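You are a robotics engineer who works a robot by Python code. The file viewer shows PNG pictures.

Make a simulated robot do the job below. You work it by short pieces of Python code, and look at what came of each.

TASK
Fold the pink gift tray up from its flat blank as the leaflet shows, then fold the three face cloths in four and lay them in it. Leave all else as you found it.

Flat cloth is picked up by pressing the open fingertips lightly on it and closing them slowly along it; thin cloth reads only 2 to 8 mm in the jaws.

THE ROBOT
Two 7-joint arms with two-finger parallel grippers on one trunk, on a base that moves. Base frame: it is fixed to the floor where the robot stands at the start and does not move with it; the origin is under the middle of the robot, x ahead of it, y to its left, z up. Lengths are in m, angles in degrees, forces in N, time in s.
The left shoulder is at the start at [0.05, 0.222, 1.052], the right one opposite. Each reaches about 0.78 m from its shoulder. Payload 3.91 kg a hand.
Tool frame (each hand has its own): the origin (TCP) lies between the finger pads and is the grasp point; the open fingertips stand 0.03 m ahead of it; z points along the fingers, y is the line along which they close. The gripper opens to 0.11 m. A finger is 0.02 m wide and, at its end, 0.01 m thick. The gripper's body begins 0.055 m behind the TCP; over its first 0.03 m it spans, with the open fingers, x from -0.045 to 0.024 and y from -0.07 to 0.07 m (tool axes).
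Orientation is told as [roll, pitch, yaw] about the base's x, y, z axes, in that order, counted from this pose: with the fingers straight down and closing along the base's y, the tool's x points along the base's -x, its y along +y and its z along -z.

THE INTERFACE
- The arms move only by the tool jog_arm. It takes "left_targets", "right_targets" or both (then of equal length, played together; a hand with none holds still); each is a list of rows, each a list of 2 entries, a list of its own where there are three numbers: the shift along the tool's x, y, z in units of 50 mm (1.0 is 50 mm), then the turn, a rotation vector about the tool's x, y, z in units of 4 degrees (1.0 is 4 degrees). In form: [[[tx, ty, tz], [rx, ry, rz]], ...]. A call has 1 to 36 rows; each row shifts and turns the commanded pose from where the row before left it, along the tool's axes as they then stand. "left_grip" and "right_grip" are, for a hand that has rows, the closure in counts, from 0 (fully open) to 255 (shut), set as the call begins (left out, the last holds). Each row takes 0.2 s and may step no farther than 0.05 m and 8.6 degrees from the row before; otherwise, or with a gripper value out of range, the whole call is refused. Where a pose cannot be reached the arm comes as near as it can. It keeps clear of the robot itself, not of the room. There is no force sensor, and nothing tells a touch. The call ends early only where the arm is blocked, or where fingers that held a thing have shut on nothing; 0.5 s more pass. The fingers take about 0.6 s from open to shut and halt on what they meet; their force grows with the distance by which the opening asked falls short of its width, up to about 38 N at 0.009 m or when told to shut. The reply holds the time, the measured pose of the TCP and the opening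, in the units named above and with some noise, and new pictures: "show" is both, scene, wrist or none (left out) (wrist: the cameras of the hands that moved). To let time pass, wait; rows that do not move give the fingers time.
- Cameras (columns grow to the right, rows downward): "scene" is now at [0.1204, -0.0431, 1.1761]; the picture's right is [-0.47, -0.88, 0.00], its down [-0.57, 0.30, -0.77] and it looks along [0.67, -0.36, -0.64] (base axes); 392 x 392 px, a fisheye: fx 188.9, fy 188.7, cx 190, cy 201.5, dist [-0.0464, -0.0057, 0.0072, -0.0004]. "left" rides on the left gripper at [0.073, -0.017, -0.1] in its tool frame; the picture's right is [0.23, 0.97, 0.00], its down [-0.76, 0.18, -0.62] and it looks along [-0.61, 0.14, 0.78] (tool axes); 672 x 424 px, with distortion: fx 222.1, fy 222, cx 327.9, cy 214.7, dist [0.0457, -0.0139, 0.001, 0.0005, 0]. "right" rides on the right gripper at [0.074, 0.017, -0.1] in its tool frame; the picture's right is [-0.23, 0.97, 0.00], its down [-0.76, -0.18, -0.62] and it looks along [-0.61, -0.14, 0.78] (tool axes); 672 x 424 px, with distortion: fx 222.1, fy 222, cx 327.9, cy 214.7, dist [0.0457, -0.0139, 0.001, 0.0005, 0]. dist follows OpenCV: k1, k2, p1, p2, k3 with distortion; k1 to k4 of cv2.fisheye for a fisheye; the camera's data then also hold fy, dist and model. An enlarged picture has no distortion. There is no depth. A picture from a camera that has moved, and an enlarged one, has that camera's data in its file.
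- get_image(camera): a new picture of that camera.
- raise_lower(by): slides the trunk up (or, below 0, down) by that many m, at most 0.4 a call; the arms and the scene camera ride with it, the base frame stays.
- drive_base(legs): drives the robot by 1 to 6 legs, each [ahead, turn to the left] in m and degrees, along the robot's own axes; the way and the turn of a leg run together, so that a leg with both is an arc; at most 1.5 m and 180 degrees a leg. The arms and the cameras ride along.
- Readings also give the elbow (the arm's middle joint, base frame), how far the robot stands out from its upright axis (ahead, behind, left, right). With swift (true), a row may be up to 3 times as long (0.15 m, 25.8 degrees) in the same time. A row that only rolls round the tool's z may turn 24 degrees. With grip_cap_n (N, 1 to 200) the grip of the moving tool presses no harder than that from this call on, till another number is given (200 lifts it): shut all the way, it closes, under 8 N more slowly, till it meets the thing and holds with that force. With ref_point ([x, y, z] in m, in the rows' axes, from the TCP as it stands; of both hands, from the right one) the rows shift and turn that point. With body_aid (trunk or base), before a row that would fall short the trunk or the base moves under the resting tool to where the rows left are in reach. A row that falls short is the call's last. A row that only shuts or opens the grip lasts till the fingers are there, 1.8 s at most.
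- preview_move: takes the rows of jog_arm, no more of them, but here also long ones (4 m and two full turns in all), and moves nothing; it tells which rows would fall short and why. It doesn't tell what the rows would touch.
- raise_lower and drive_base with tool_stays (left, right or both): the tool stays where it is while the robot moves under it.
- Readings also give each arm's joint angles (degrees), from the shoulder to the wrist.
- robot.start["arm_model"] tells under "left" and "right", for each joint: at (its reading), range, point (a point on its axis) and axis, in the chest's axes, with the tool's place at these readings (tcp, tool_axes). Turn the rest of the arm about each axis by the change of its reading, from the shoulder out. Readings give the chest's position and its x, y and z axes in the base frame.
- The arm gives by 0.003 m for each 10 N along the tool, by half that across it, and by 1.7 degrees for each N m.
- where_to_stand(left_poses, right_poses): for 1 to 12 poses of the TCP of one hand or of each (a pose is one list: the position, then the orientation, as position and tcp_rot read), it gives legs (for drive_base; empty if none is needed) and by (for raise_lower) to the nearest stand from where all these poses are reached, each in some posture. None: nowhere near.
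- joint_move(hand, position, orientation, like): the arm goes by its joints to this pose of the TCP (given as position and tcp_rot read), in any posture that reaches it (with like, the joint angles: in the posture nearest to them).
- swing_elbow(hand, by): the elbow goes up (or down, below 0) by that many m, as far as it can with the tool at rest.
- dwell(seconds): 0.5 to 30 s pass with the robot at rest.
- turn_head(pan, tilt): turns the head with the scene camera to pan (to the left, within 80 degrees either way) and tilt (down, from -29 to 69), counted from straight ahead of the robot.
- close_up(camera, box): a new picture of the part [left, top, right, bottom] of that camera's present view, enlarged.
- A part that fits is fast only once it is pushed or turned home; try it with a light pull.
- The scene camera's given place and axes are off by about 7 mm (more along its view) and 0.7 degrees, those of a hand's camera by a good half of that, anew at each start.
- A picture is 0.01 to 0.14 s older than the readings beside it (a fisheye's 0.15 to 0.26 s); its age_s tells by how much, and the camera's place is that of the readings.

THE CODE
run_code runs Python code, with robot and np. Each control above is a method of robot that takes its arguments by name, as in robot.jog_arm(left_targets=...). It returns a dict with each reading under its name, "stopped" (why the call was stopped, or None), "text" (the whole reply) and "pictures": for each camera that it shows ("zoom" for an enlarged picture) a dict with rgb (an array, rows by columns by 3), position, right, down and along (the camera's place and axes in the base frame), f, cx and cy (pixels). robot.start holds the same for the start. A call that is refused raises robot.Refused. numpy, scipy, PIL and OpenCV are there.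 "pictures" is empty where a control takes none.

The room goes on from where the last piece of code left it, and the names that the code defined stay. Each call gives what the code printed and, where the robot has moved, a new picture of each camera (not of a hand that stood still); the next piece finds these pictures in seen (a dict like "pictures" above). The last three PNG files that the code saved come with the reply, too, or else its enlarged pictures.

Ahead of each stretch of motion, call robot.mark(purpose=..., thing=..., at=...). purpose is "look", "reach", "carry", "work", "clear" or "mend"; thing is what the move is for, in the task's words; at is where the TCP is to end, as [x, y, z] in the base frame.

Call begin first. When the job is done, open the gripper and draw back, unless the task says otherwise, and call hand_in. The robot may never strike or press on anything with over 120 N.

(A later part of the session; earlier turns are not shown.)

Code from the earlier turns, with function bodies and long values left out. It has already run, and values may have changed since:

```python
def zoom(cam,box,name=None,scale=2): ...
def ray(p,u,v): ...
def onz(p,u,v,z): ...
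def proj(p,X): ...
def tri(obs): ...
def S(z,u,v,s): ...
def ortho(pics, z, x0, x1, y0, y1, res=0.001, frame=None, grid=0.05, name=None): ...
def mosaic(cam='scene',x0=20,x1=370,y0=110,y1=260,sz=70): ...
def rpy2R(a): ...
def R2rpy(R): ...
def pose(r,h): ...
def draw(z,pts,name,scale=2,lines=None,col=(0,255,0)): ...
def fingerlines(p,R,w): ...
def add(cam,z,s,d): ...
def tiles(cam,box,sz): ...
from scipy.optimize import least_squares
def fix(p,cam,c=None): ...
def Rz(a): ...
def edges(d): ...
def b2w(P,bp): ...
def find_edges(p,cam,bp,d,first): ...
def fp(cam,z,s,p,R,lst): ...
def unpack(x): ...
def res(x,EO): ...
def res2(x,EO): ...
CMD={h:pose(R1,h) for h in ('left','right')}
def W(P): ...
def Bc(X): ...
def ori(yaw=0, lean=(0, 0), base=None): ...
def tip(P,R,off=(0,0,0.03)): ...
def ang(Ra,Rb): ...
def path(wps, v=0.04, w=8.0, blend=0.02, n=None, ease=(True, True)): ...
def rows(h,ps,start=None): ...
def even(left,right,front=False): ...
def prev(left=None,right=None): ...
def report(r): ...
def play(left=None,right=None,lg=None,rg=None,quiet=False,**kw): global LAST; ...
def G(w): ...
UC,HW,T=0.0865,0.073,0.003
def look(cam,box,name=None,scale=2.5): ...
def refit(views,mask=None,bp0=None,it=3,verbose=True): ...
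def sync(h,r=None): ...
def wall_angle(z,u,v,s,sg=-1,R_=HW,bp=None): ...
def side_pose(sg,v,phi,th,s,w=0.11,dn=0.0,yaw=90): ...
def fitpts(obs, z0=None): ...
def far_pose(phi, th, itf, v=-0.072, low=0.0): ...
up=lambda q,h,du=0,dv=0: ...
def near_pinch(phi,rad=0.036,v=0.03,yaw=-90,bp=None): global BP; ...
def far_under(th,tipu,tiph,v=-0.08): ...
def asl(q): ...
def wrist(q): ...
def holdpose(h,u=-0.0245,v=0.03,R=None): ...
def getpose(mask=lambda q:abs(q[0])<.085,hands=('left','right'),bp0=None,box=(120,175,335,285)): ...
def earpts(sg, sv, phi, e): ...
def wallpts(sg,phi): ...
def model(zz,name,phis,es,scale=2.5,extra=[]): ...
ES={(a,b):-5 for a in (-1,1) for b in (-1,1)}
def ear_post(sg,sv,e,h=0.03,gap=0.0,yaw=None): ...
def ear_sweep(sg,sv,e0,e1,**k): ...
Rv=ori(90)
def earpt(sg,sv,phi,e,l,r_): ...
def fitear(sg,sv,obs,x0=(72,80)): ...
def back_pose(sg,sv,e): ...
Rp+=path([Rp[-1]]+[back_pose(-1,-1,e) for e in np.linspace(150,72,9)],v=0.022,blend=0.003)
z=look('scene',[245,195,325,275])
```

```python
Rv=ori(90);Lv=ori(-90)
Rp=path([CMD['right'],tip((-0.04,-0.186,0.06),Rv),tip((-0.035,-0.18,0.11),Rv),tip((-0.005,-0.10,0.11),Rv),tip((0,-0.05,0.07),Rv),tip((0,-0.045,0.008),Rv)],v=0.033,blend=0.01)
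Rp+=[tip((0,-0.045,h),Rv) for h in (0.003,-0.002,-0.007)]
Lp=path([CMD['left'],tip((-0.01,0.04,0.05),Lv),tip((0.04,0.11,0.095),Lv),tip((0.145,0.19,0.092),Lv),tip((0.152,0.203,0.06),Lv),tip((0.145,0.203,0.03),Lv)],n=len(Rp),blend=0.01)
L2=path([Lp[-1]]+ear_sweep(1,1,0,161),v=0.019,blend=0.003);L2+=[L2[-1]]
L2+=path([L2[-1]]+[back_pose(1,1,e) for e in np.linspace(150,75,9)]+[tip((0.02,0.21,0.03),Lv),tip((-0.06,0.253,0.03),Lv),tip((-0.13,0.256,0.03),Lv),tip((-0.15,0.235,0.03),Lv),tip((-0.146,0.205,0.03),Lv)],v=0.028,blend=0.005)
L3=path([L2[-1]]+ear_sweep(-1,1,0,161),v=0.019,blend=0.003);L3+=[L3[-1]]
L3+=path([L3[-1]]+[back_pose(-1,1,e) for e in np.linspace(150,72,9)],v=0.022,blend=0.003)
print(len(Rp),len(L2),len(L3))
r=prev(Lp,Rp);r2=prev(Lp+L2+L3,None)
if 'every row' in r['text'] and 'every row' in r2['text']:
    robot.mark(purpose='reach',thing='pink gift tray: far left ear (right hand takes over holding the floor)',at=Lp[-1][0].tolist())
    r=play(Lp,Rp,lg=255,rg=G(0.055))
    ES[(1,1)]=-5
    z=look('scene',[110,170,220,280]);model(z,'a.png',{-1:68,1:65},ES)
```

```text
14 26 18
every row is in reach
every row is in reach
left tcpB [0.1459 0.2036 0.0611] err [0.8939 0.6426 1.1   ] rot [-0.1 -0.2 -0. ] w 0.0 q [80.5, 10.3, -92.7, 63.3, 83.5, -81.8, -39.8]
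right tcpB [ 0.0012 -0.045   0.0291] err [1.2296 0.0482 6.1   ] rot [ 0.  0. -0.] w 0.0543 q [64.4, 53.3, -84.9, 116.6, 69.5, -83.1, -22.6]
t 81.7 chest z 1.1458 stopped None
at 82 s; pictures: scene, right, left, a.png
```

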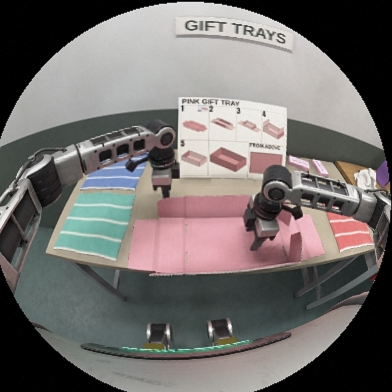

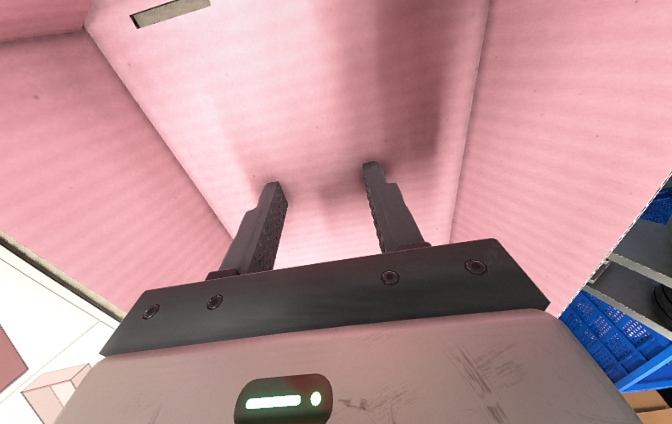

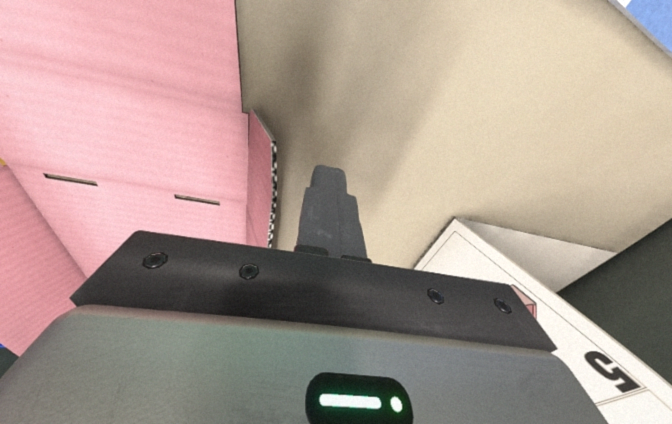

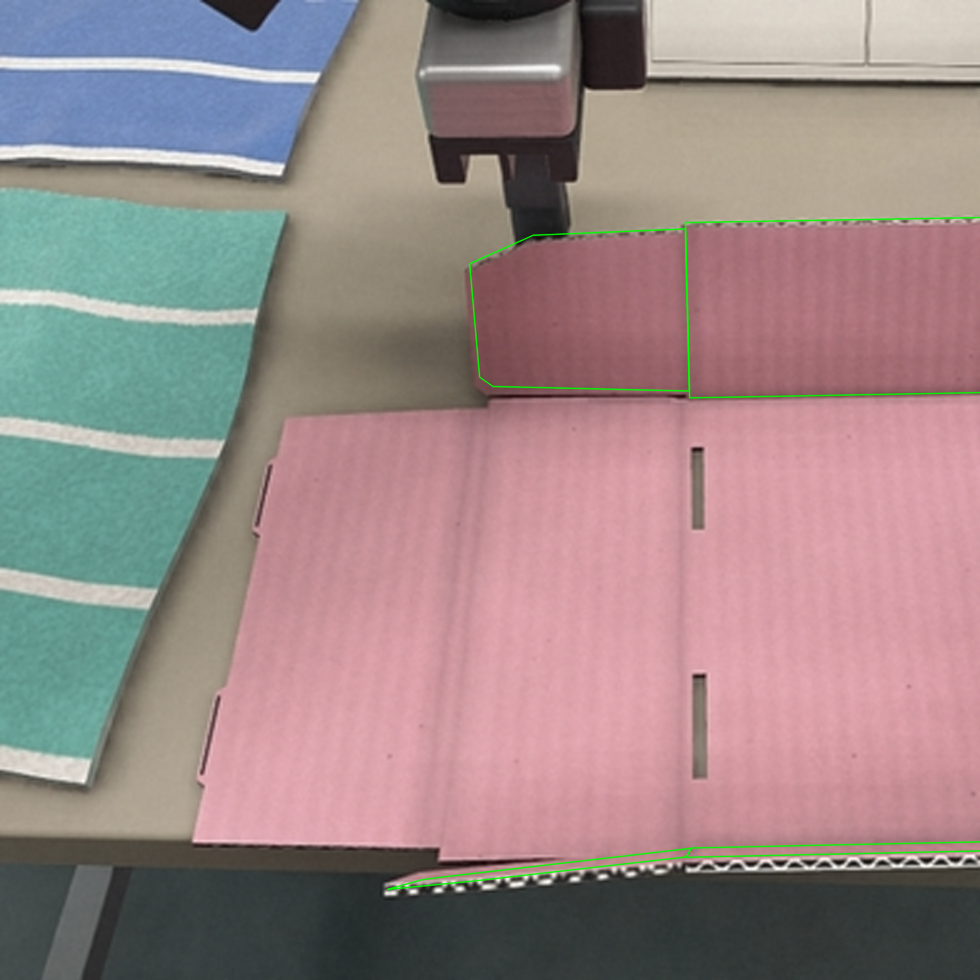

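```python
robot.mark(purpose='work',thing='pink gift tray: fold the two left ears in',at=L3[-1][0].tolist())
r=play(L2[:-1]+[L2[-1]],None,quiet=True)
r=play(L3,None)
BP=getpose(box=(115,175,335,285))
ES[(1,1)]=80;ES[(-1,1)]=80
z=look('scene',[110,180,220,290]);model(z,'a.png',{-1:66,1:65},ES)
z3=look('scene',[245,195,325,275]);model(z3,'b.png',{-1:66,1:65},ES)
```

```text
left tcpB [-0.0426  0.1772  0.061 ] err [-0.0385 -0.2518  1.    ] rot [-0.  -0.2 -0. ] w 0.0 q [76.9, 21.0, -94.8, 111.8, 75.0, -85.8, -1.8]
right tcpB [ 0.0013 -0.0449  0.0291] err [1.3283 0.0647 6.1   ] rot [ 0.  0. -0.] w 0.0543 q [64.4, 53.3, -84.9, 116.6, 69.5, -83.0, -22.6]
t 91.4 chest z 1.1459 stopped None
fit [ 0.546  -0.2948  0.8032 -9.5147] 78 0.3664633867583728 mm
moved [-0.0007 -0.0002  0.    ] -0.04
at 91 s; pictures: scene, left, a.png, b.png
```

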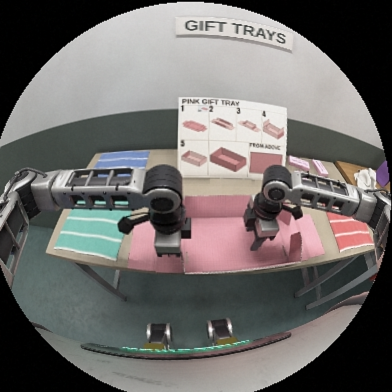

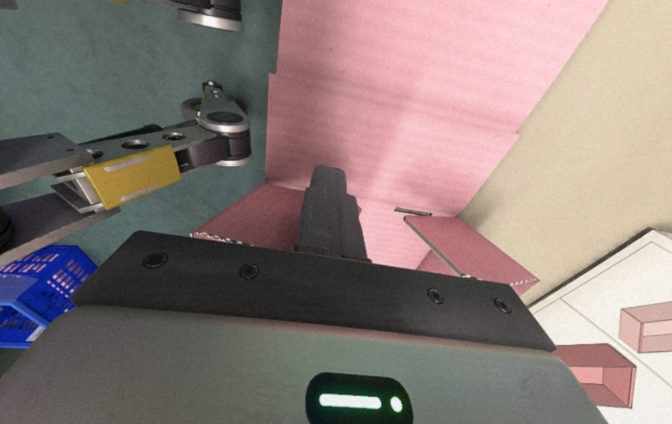

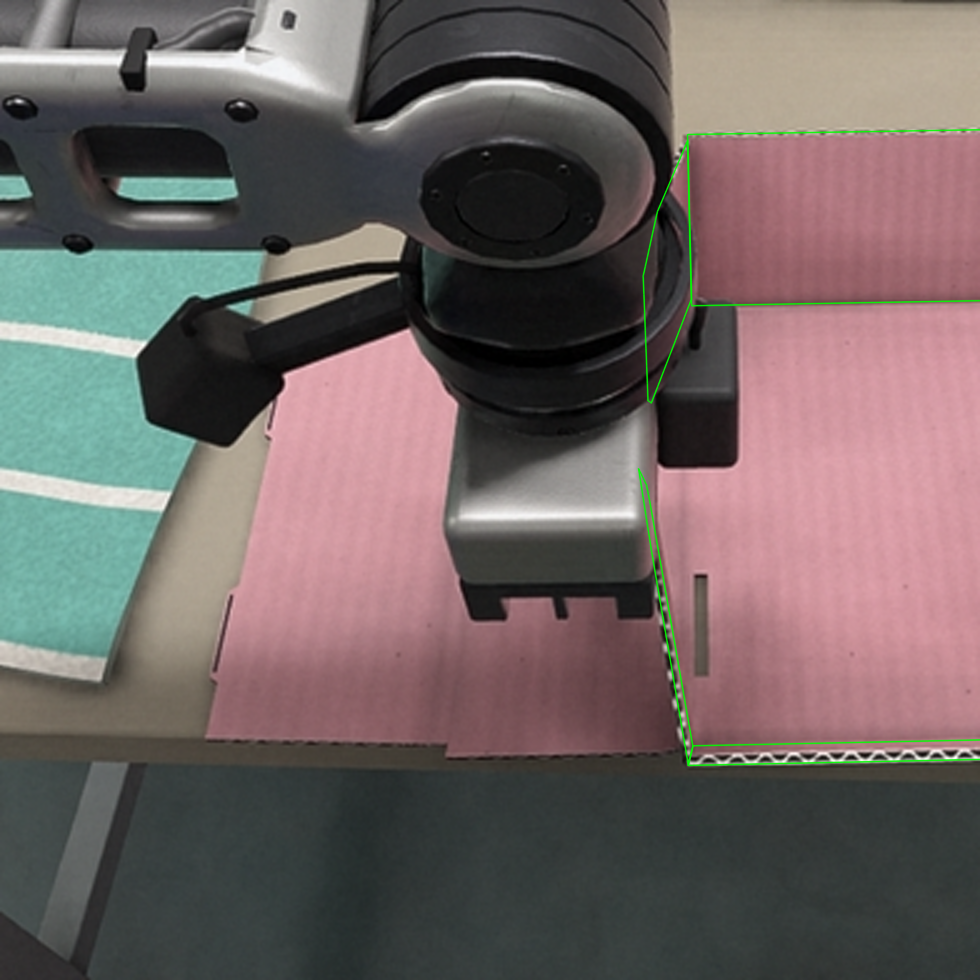

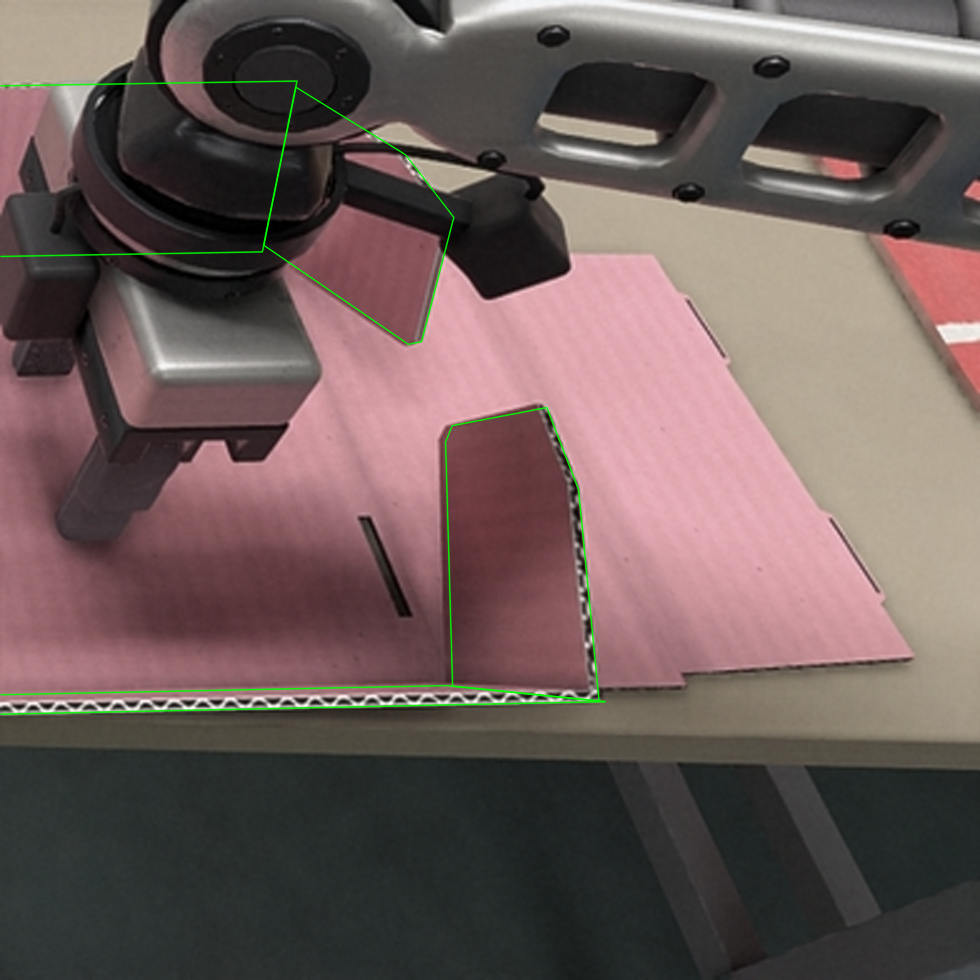

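```python
VE=0.1485;HO=0.073;HI=0.0777 # end crease, outer wall, top strip + inner wall
def end_lift(sv,beta,th,itf,w=0.06,low=0.0,u=0.0):
    b=np.radians(beta);d=np.array([0,sv*np.cos(b),np.sin(b)]);no=np.array([0,sv*np.sin(b),-np.cos(b)])
    P=np.array([u,sv*VE,-0.0013])+(HO+HI-itf)*d+(0.0011+low)*no
    return tip(P,ori(0,(0,sv*th)),(0,sv*w/2,0.03))
e0=end_lift(1,0,4.5,-0.005,low=0.002)
Lp=path([CMD['left'],tip((-0.03,0.21,0.035),ori(-65)),up(e0,0.025,0,0.001),up(e0,0.007)],v=0.03,blend=0.01)+[up(e0,0.003),e0]
r=prev(Lp+[end_lift(1,b,4.5+b/4,0.004) for b in (10,30,50)],None)
Rp=[CMD['right']]*(len(Lp)-1)+[up(CMD['right'],-0.002)]
if 'every row' in r['text']:
    robot.mark(purpose='reach',thing='pink gift tray: edge of the left end flap',at=e0[0].tolist())
    r=play(Lp,Rp,lg=G(0.06))
    z2=look('left',[290,110,470,260],'b.png',1.5)
    z=look('scene',[105,205,175,275],'a.png')
```

```text
every row is in reach
left tcpB [0.0004 0.2769 0.0299] err [0.4255 0.2667 2.0387] rot [-0.1 -0.1 -0.1] w 0.0597 q [68.1, 39.9, -88.0, 109.6, 72.0, -80.1, 66.5]
right tcpB [ 0.0021 -0.0447  0.0291] err [1.4269 0.0822 8.1   ] rot [ 0.  0. -0.] w 0.0543 q [64.3, 53.3, -84.9, 116.4, 69.4, -82.9, -22.7]
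t 94.9 chest z 1.1465 stopped None
at 95 s; pictures: scene, left, b.png, a.png
```

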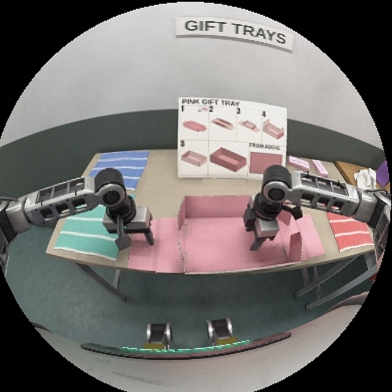

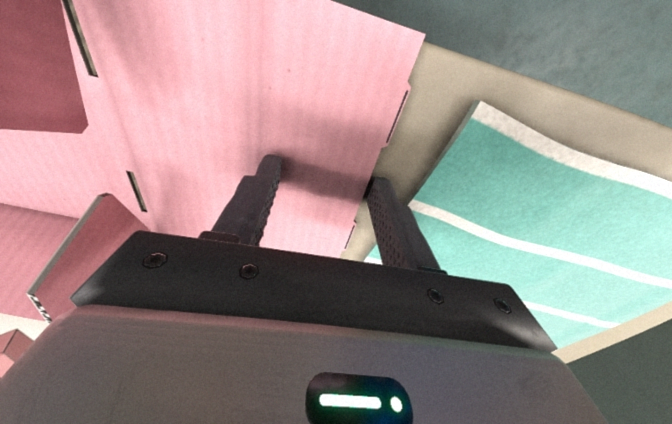

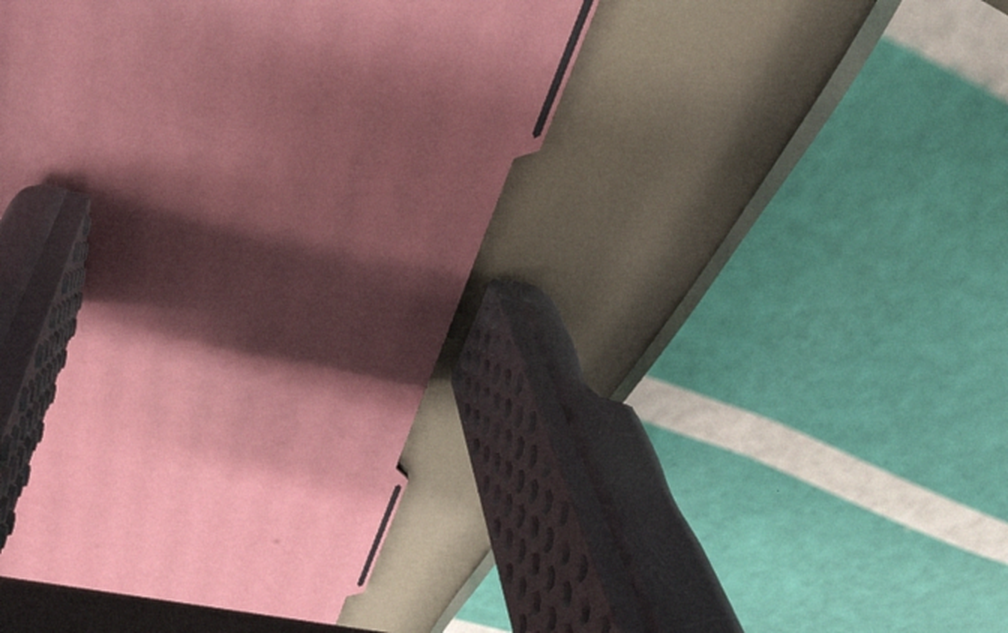

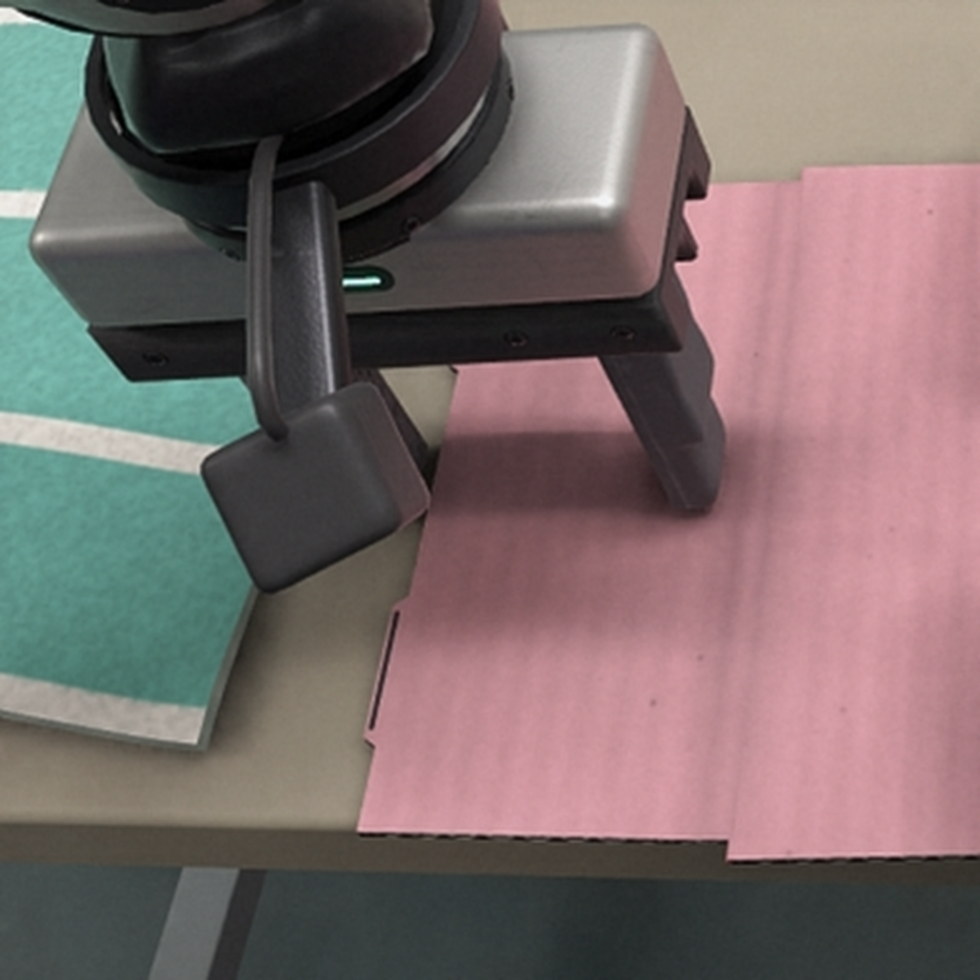

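```python
print([Bc(onz(z2,u/1.5,v/1.5,0.8031)) for u,v in ((472,270),(428,380))],[Bc(onz(z2,u/1.5,v/1.5,0.8008)) for u,v in ((489,285),(452,380))])
Lp=[end_lift(1,0,4.5,i,low=0.0023) for i in (-0.002,0.001,0.003,0.0045)]
robot.mark(purpose='work',thing='pink gift tray: lift the left end flap by its edge',at=end_lift(1,45,15,0.004)[0].tolist())
r=play(Lp,None)
z2=look('left',[290,110,470,260],'b.png',1.5)
```

```text
[array([-0.011 ,  0.3014, -0.0001]), array([ 0.0099,  0.3012, -0.0001])] [array([-0.0081,  0.3054, -0.0024]), array([ 0.0103,  0.3056, -0.0024])]
left tcpB [0.0008 0.2721 0.0292] err [0.8244 4.9667 1.6387] rot [1.  0.  0.2] w 0.0612 q [68.3, 38.2, -88.2, 109.0, 71.4, -81.4, 67.9]
right tcpB [ 0.0021 -0.0446  0.0291] err [1.4103 0.1808 8.1   ] rot [-0.1 -0.  -0. ] w 0.0543 q [64.3, 53.3, -84.9, 116.4, 69.4, -83.0, -22.7]
t 96.0 chest z 1.1463 stopped None
at 96 s; pictures: scene, left, b.png
```

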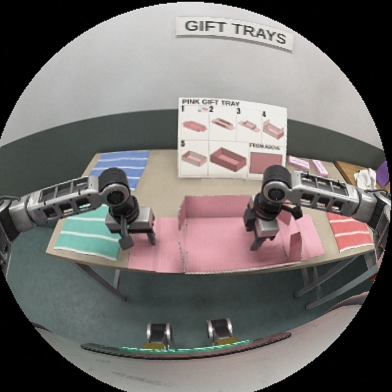

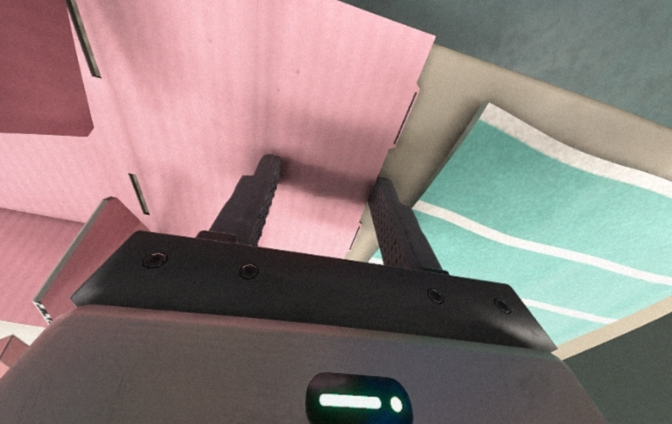

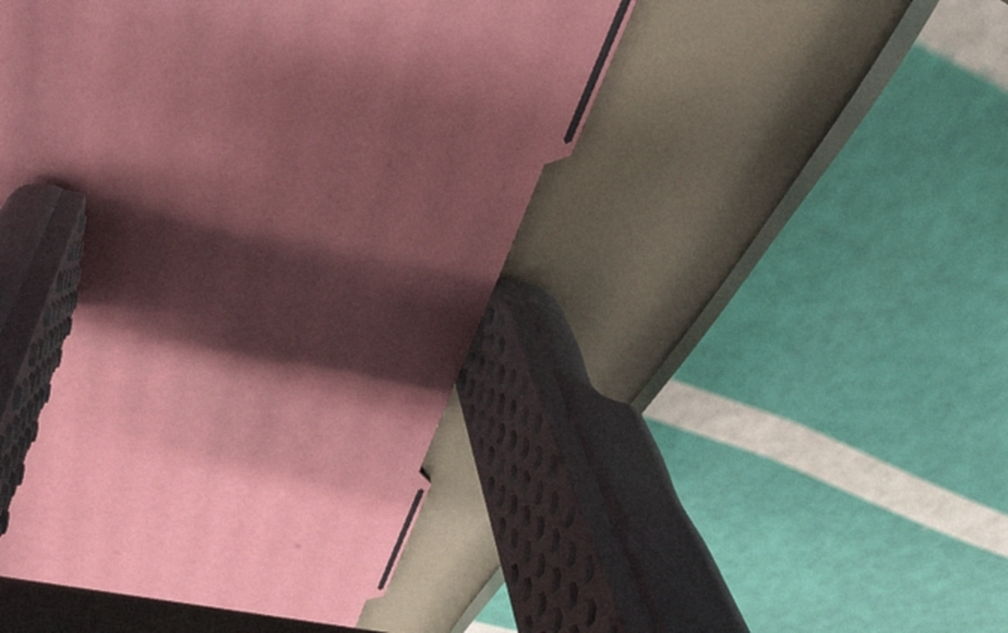

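```python
Lp=[end_lift(1,b,t,0.004,low=0.002) for b,t in ((0.6,5),(1.5,5.5),(2.6,6),(3.8,6.5),(5,7))]
r=play(Lp,None)
z2=look('left',[290,110,470,260],'b.png',1.5)
z=look('scene',[105,205,175,275],'a.png')
```

```text
left tcpB [0.0007 0.2729 0.0424] err [0.6922 4.1103 0.57  ] rot [ 1.  -0.1  0.1] w 0.0609 q [68.6, 40.2, -86.4, 110.6, 73.5, -80.7, 66.7]
right tcpB [ 0.0021 -0.0447  0.0291] err [1.4269 0.0822 8.1   ] rot [-0.1 -0.  -0. ] w 0.0543 q [64.3, 53.3, -84.9, 116.5, 69.4, -83.0, -22.7]
t 97.3 chest z 1.1463 stopped None
at 97 s; pictures: scene, left, b.png, a.png
```

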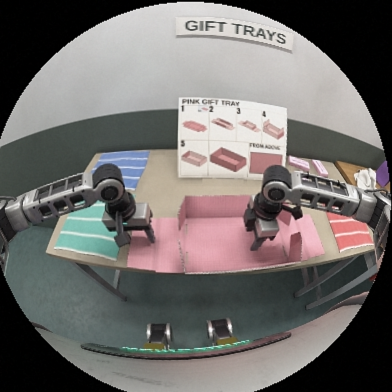

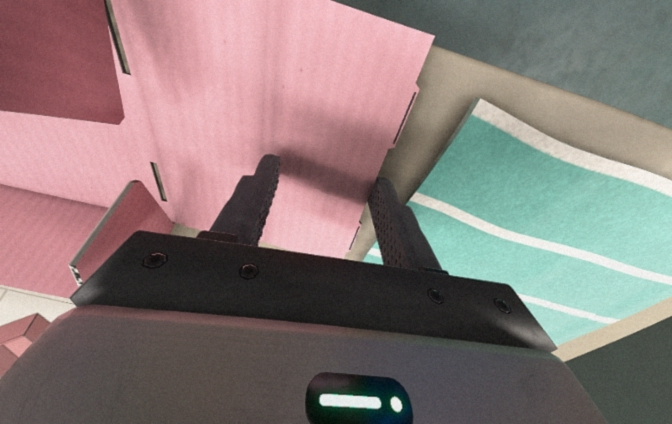

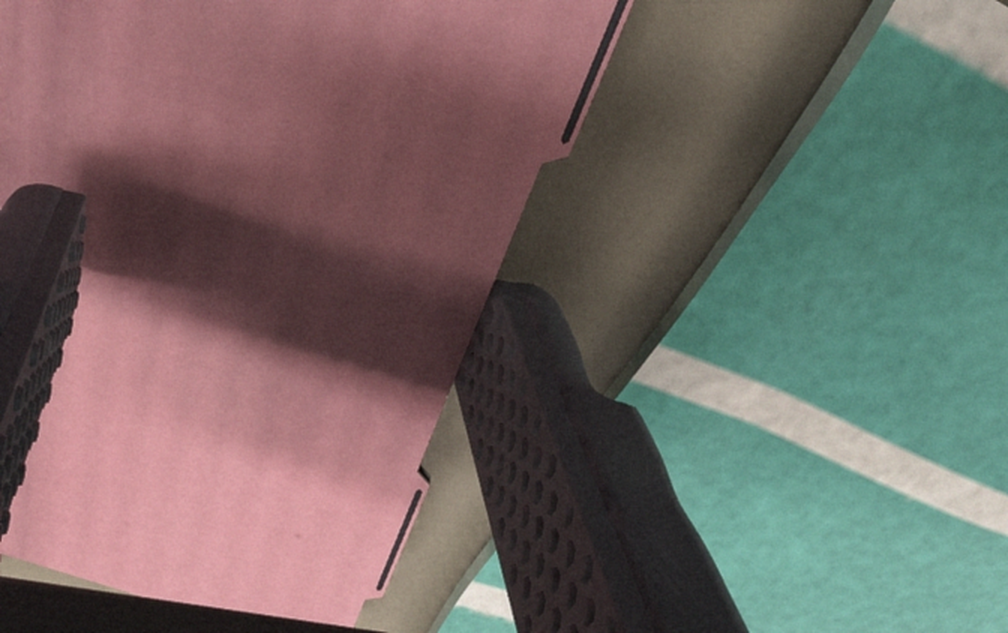

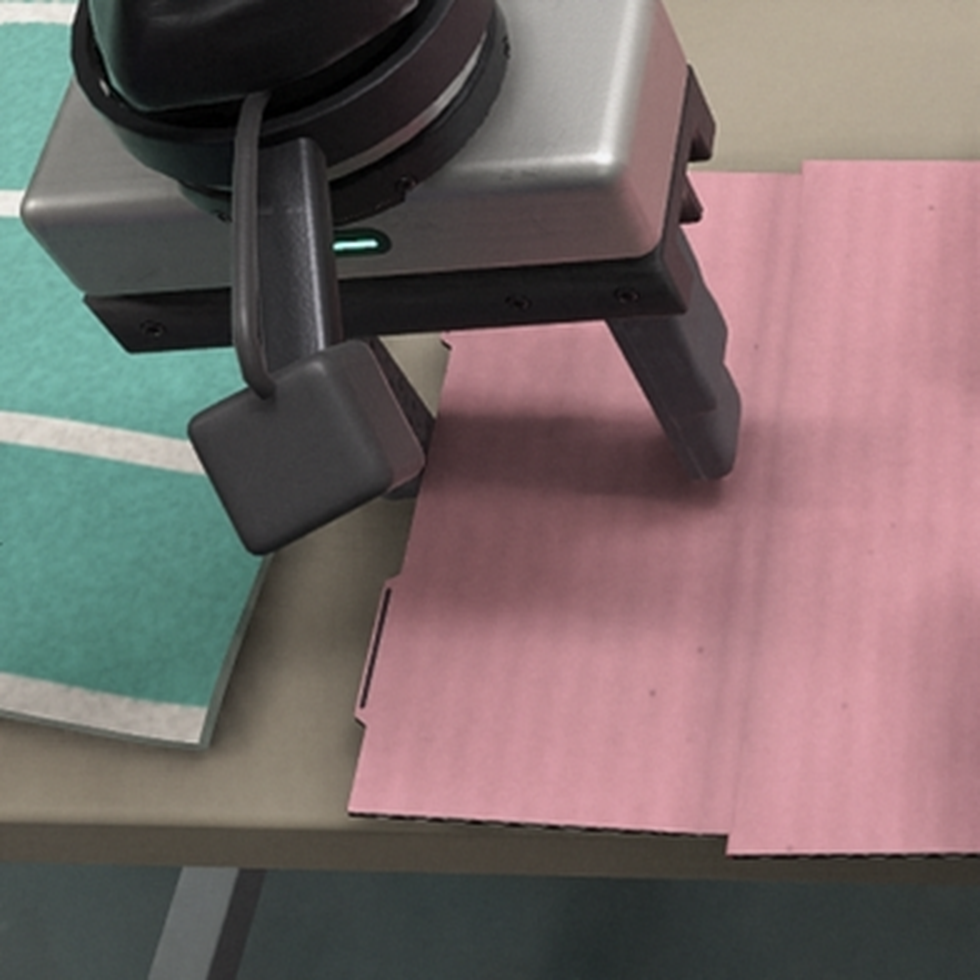

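```python
Lp=[end_lift(1,b,t,i,low=0.002) for b,t,i in ((7,7.5,.004),(11,8.5,.004),(16,10,.0042),(22,11.5,.0046),(29,13,.0052),(36,15,.006),(43,17,.0066),(50,19,.0072),(56,20,.0078),(60,20,.008))]
r=play(Lp,None)
z2=look('left',[150,0,500,260],'b.png',1.5)
z=look('scene',[115,190,205,280],'a.png')
```

```text
left tcpB [-0.0001  0.205   0.1599] err [-0.1006  0.4327  0.7168] rot [ 0.  -0.2  0. ] w 0.0597 q [76.3, 36.3, -75.3, 114.0, 88.5, -81.3, 72.2]
right tcpB [ 0.0021 -0.0447  0.0291] err [1.4269 0.0822 8.1   ] rot [ 0.  0. -0.] w 0.0543 q [64.3, 53.3, -84.9, 116.4, 69.4, -83.0, -22.7]
t 99.8 chest z 1.1465 stopped None
at 100 s; pictures: scene, left, b.png, a.png
```

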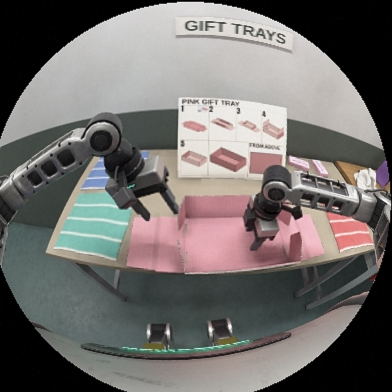

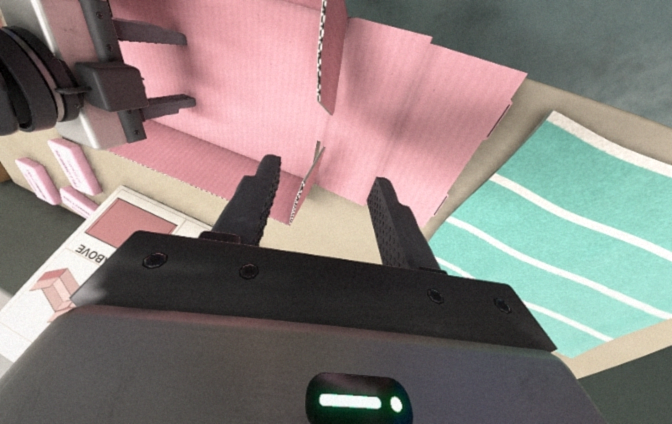

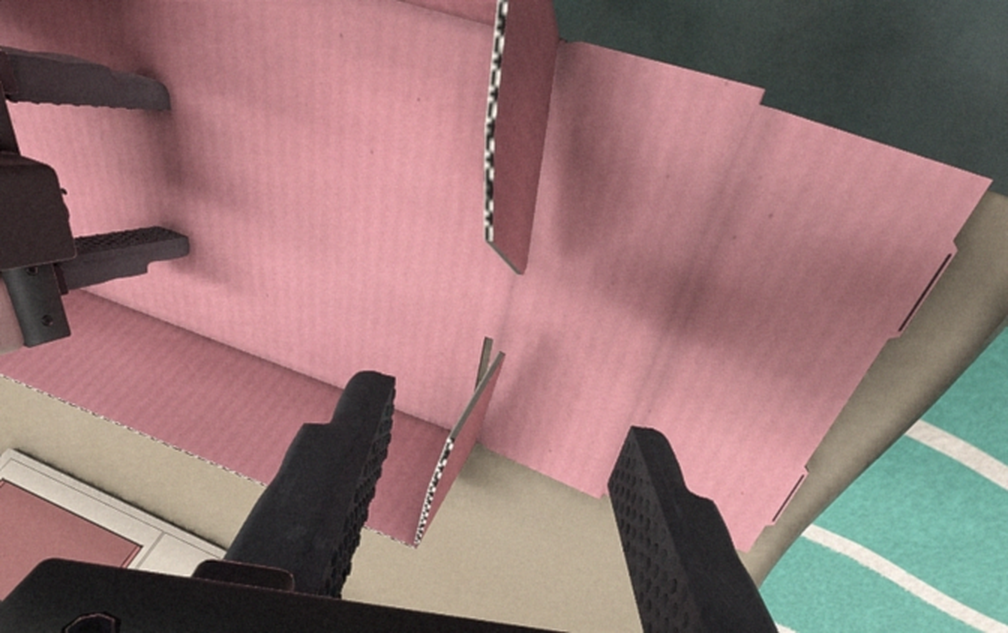

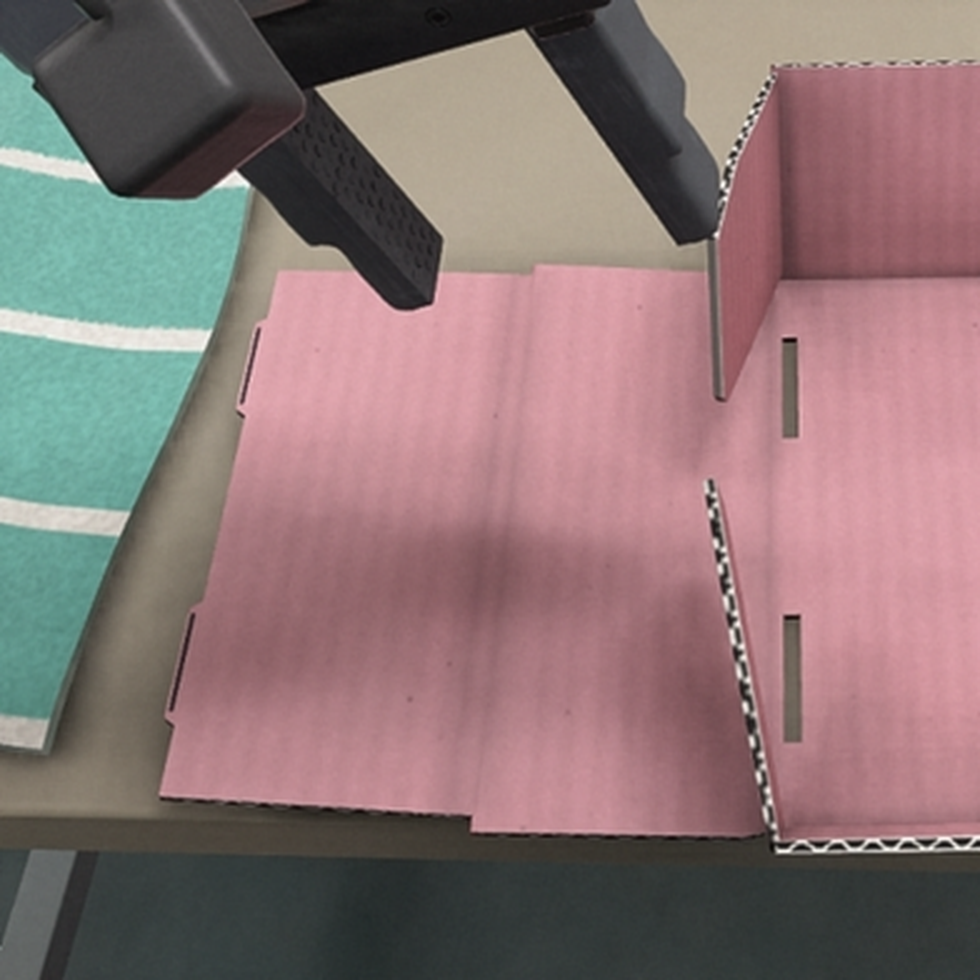

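```python
for nm,a,b in (('free near',(161,797),(991,181)),('outer near',(472,831),(765,90)),('free far',(277,271),(748,550)),('outer far',(535,265),(603,497))):
    X,e=tri([S(z,*a,2.5),S(z2,*b,1.5)]);print(nm,Bc(X),e)
```

```text
free near [-0.0812  0.2996  0.0161] [0.0005, 0.0005]
outer near [-0.0883  0.2232  0.008 ] [0.0005, 0.0005]
free far [0.0714 0.2958 0.0284] [0.0003, 0.0003]
outer far [0.09   0.224  0.0031] [0.0012, 0.0012]
at 100 s; pictures: none, as the robot has not moved
```

```python
def dirv(a): a=np.radians(a);return np.array([np.cos(a),np.sin(a)])
def chain(beta,psi):
    H=np.array([0,-0.0013]);K=H+HO*dirv(beta);K2=K+0.0067*dirv(beta+psi/2);E=K2+0.071*dirv(beta+psi);return H,K,K2,E
def xh(sv,P,th,off,u=0.0): return tip((u,sv*(VE+P[0]),P[1]),ori(0,(0,sv*th)),(0,sv*off,0.03))
def push_pose(sv,beta,psi,s,th,dn=0.0):
    H,K,K2,E=chain(beta,psi);no=dirv(beta+psi-90);ax=dirv(270-th)
    Q=E+.0014*no+s*ax if beta+psi+th<90 else E-s*dirv(beta+psi)+.0014*no
    return xh(sv,Q+dn*dirv(180-th),th,-0.010)
def flapline(sv,beta,psi):
    c=chain(beta,psi);hw=[.0875,.0875,.0838,.0808]
    A=[(-w_,sv*(VE+p[0]),p[1]) for p,w_ in zip(c,hw)];B=[(-a[0],a[1],a[2]) for a in A]
    return [b2w(np.array(A+B[::-1]),BP),b2w(np.array([A[1],B[1]]),BP)]
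Lp=path([CMD['left'],xh(1,(0.13,0.105),22,-.01),xh(1,(0.162,0.055),22,-.01),xh(1,(0.158,0.012),22,-.01)],v=0.028,blend=0.008,ease=(True,False))
Lp+=[xh(1,(0.154,0.005),22,-.01),xh(1,(0.149,0.0035),22,-.01),xh(1,(0.1445,0.004),22,-.01)]
Lp+=[push_pose(1,*a,dn=0.002) for a in ((7.5,3,.008,24),(11,6,.009,28),(16,11,.011,32),(22,17,.014,36),(28,23,.018,39),(34,29,.021,40))]
L2=[push_pose(1,*a) for a in ((43,37,.025,40),(53,45,.026,40),(63,53,.026,40),(72,60,.026,40))]
r=prev(Lp+L2,None)
if 'every row' in r['text']:
    robot.mark(purpose='mend',thing='pink gift tray: scoop the left end flap up from below',at=Lp[-1][0].tolist())
    r=play(Lp,None,lg=255)
    z2=look('left',[150,0,500,260]);draw(z2,None,'b.png',1.5,flapline(1,34,29))
    z=look('scene',[105,185,205,285]);draw(z,None,'a.png',2.5,flapline(1,34,29))
```

```text
every row is in reach
left tcpB [-0.      0.2633  0.1081] err [-0.0389  0.5314  1.8071] rot [ 0.2 -0.1 -0.3] w 0.0 q [59.4, 54.7, -70.6, 113.4, 98.7, -60.9, 44.9]
right tcpB [ 0.0021 -0.0447  0.0291] err [1.4269 0.0822 8.1   ] rot [ 0.  0. -0.] w 0.0543 q [64.3, 53.3, -84.9, 116.4, 69.4, -83.0, -22.7]
t 103.7 chest z 1.1467 stopped None
at 104 s; pictures: scene, left, b.png, a.png
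```

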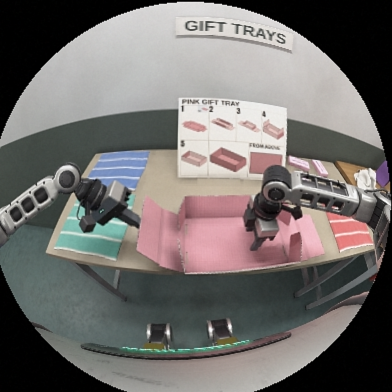

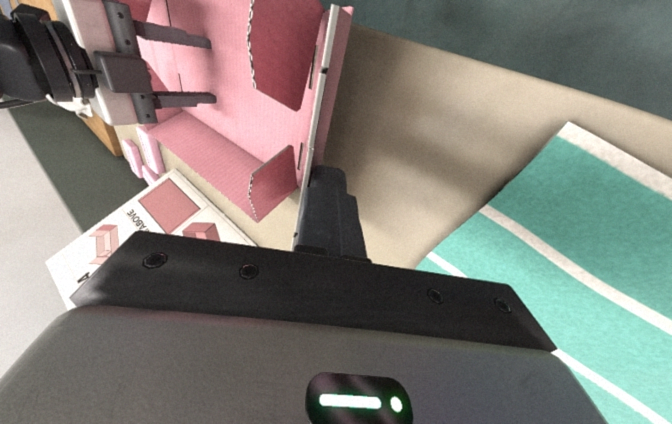

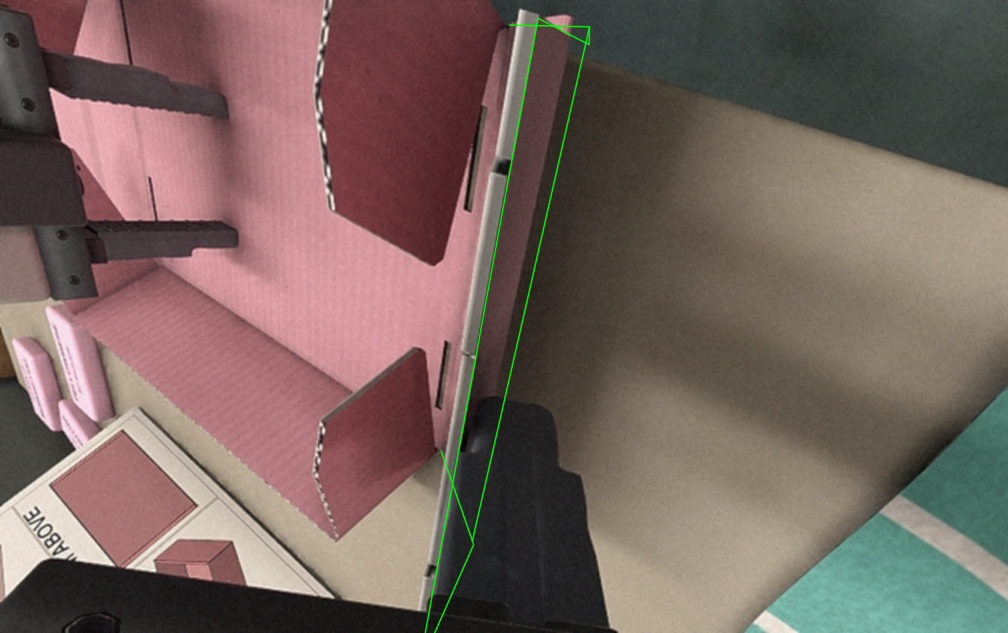

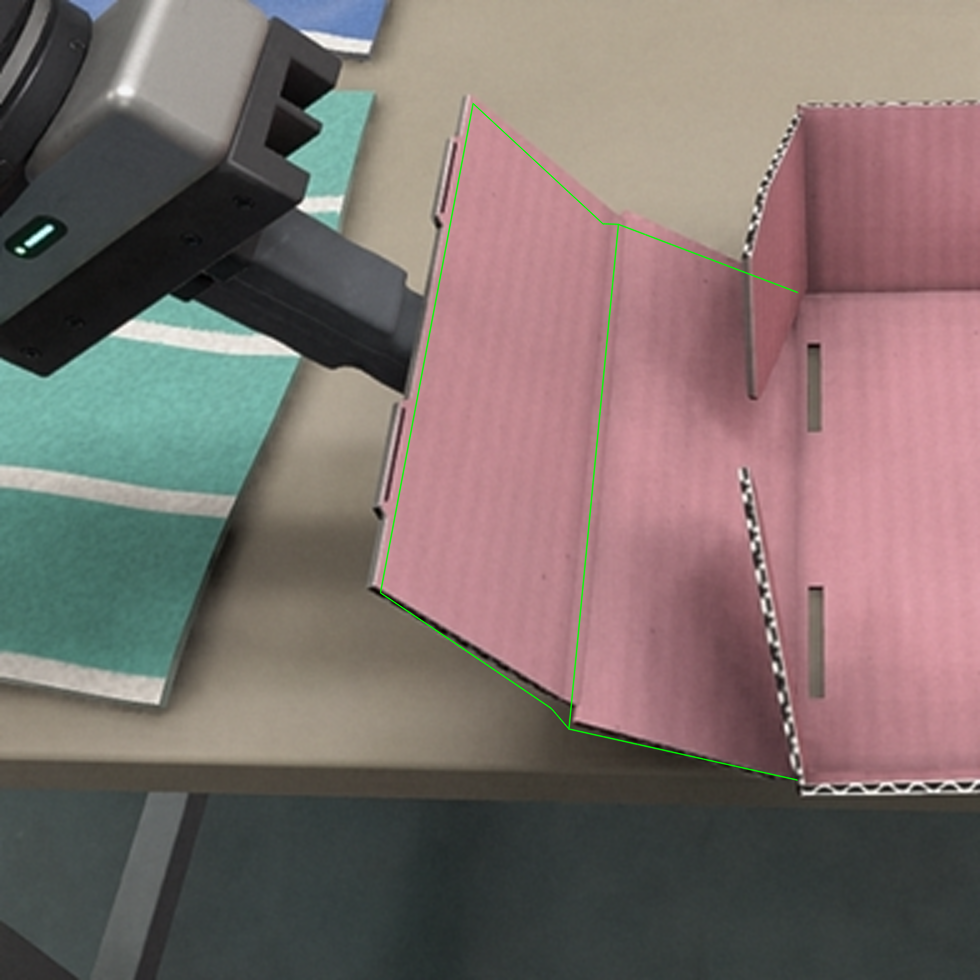

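```python
L2=[push_pose(1,*a) for a in ((42,26,.023,40),(50,33,.025,40),(58,41,.026,40),(66,49,.026,40),(73,55,.026,40),(77,59,.026,40))]
robot.mark(purpose='work',thing='pink gift tray: raise the left end wall',at=L2[-1][0].tolist())
r=play(L2,None)
z2=look('left',[150,0,500,260]);draw(z2,None,'b.png',1.5,flapline(1,77,59))
z=look('scene',[130,180,230,280]);draw(z,None,'a.png',2.5,flapline(1,77,59))
```

```text
left tcpB [0.0004 0.1581 0.1274] err [ 0.3698 -0.496   2.3267] rot [ 0.1 -0.2 -0.3] w 0.0 q [65.4, 37.5, -75.0, 112.5, 88.3, -60.1, 64.1]
right tcpB [ 0.0021 -0.0447  0.0291] err [1.4269 0.0822 8.1   ] rot [ 0.  0. -0.] w 0.0543 q [64.3, 53.3, -84.9, 116.4, 69.4, -83.0, -22.7]
t 105.3 chest z 1.1464 stopped None
at 105 s; pictures: scene, left, b.png, a.png
```

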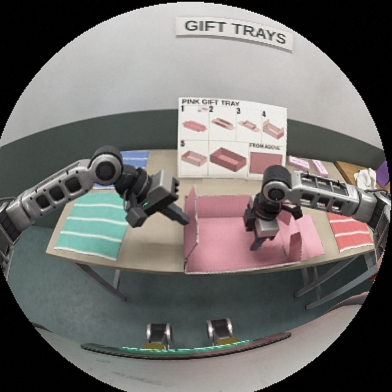

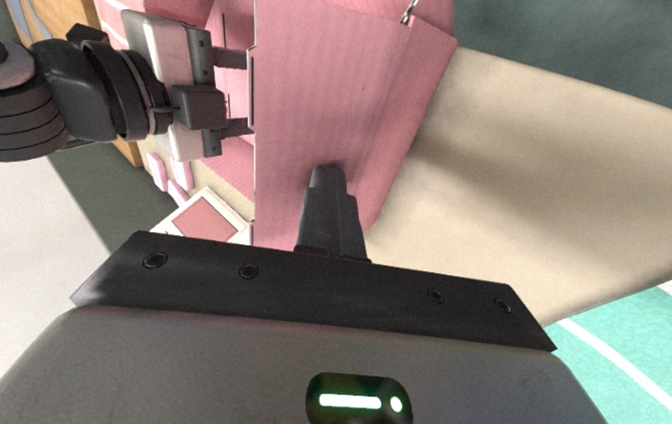

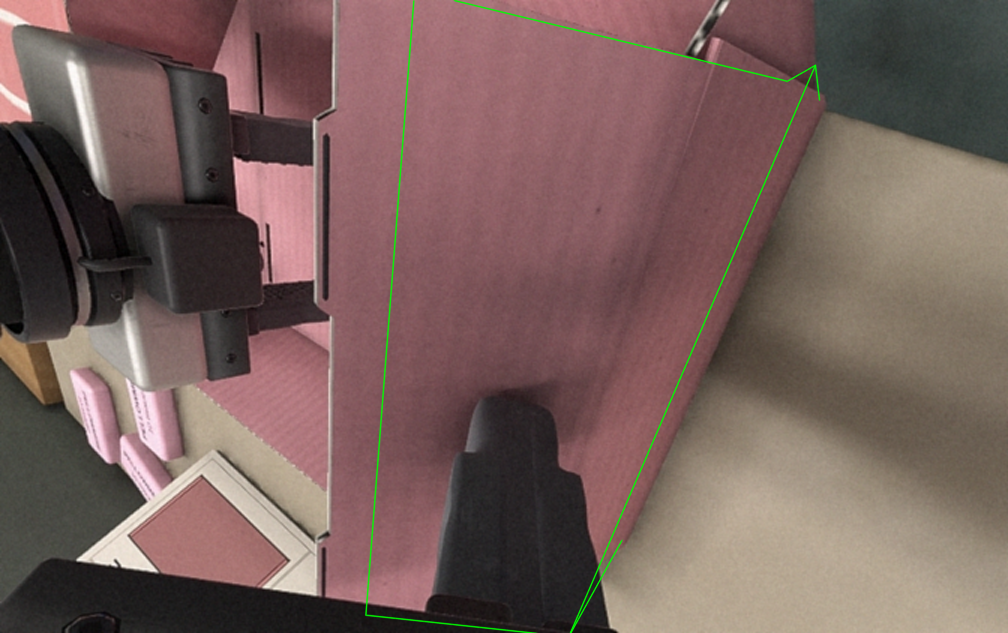

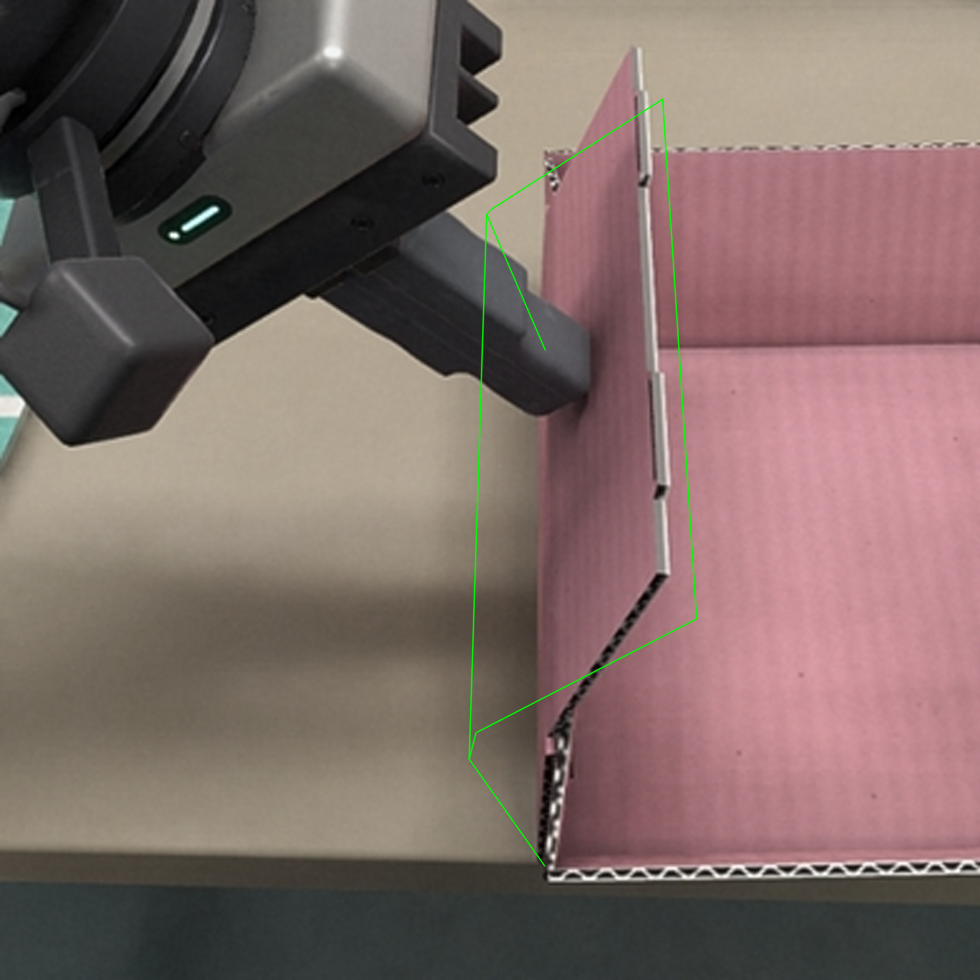

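```python
def flappt(sv,beta,psi,k,sg):
    c=chain(beta,psi);hw=[.0875,.0875,.0838,.0808];return np.array([sg*hw[k],sv*(VE+c[k][0]),c[k][1]])
def fitflap(sv,obs,x0=(85,40)):
    def rs(y): return np.concatenate([((proj(z_,W(flappt(sv,y[0],y[1],k,sg)))[0]+.5)*s-.5-[u,v]) for z_,s,u,v,k,sg in obs])
    s=least_squares(rs,x0);print('beta,psi',s.x.round(1),'res px',s.fun.round(0));return s.x
fitflap(1,[(z,2.5,665,575,3,-1),(z,2.5,636,48,3,1),(z2,1.5,715,38,1,-1)])
print('near',wall_angle(z,800,866,2.5),'far',wall_angle(z,800,151,2.5,sg=1))
for sg,ph,e in ((1,65,78),(-1,66,80)):
    print([earpt(sg,-1,ph,e,l,r_) for l,r_ in ((.057,.067),(.082,.055))],[earpt(sg,-1,91,e,l,r_) for l,r_ in ((.057,.067),(.082,.055))])
ES={(1,1):90,(-1,1):90,(1,-1):78,(-1,-1):80}
model(look('scene',[255,200,315,270]),'a.png',{-1:66,1:65},ES)
```

```text
beta,psi [93.8 15.1] res px [-1. -1.  1.  0. -1.  5.]
near [(np.float64(67.9), array([-0.1139,  0.0873,  0.0677])), (np.float64(-107.7), array([-0.0643,  0.0702, -0.0696]))] far [(np.float64(67.6), array([0.1143, 0.0642, 0.0675])), (np.float64(19.0), array([0.1555, 0.0562, 0.0238]))]
[array([ 0.0643, -0.1574,  0.083 ]), array([ 0.0371, -0.1625,  0.0824])] [array([ 0.0296, -0.1574,  0.0647]), array([ 0.0053, -0.1625,  0.0523])]
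[array([-0.0625, -0.1554,  0.0827]), array([-0.0351, -0.1597,  0.0818])] [array([-0.0292, -0.1554,  0.0647]), array([-0.0048, -0.1597,  0.0523])]
at 105 s; pictures: a.png
```

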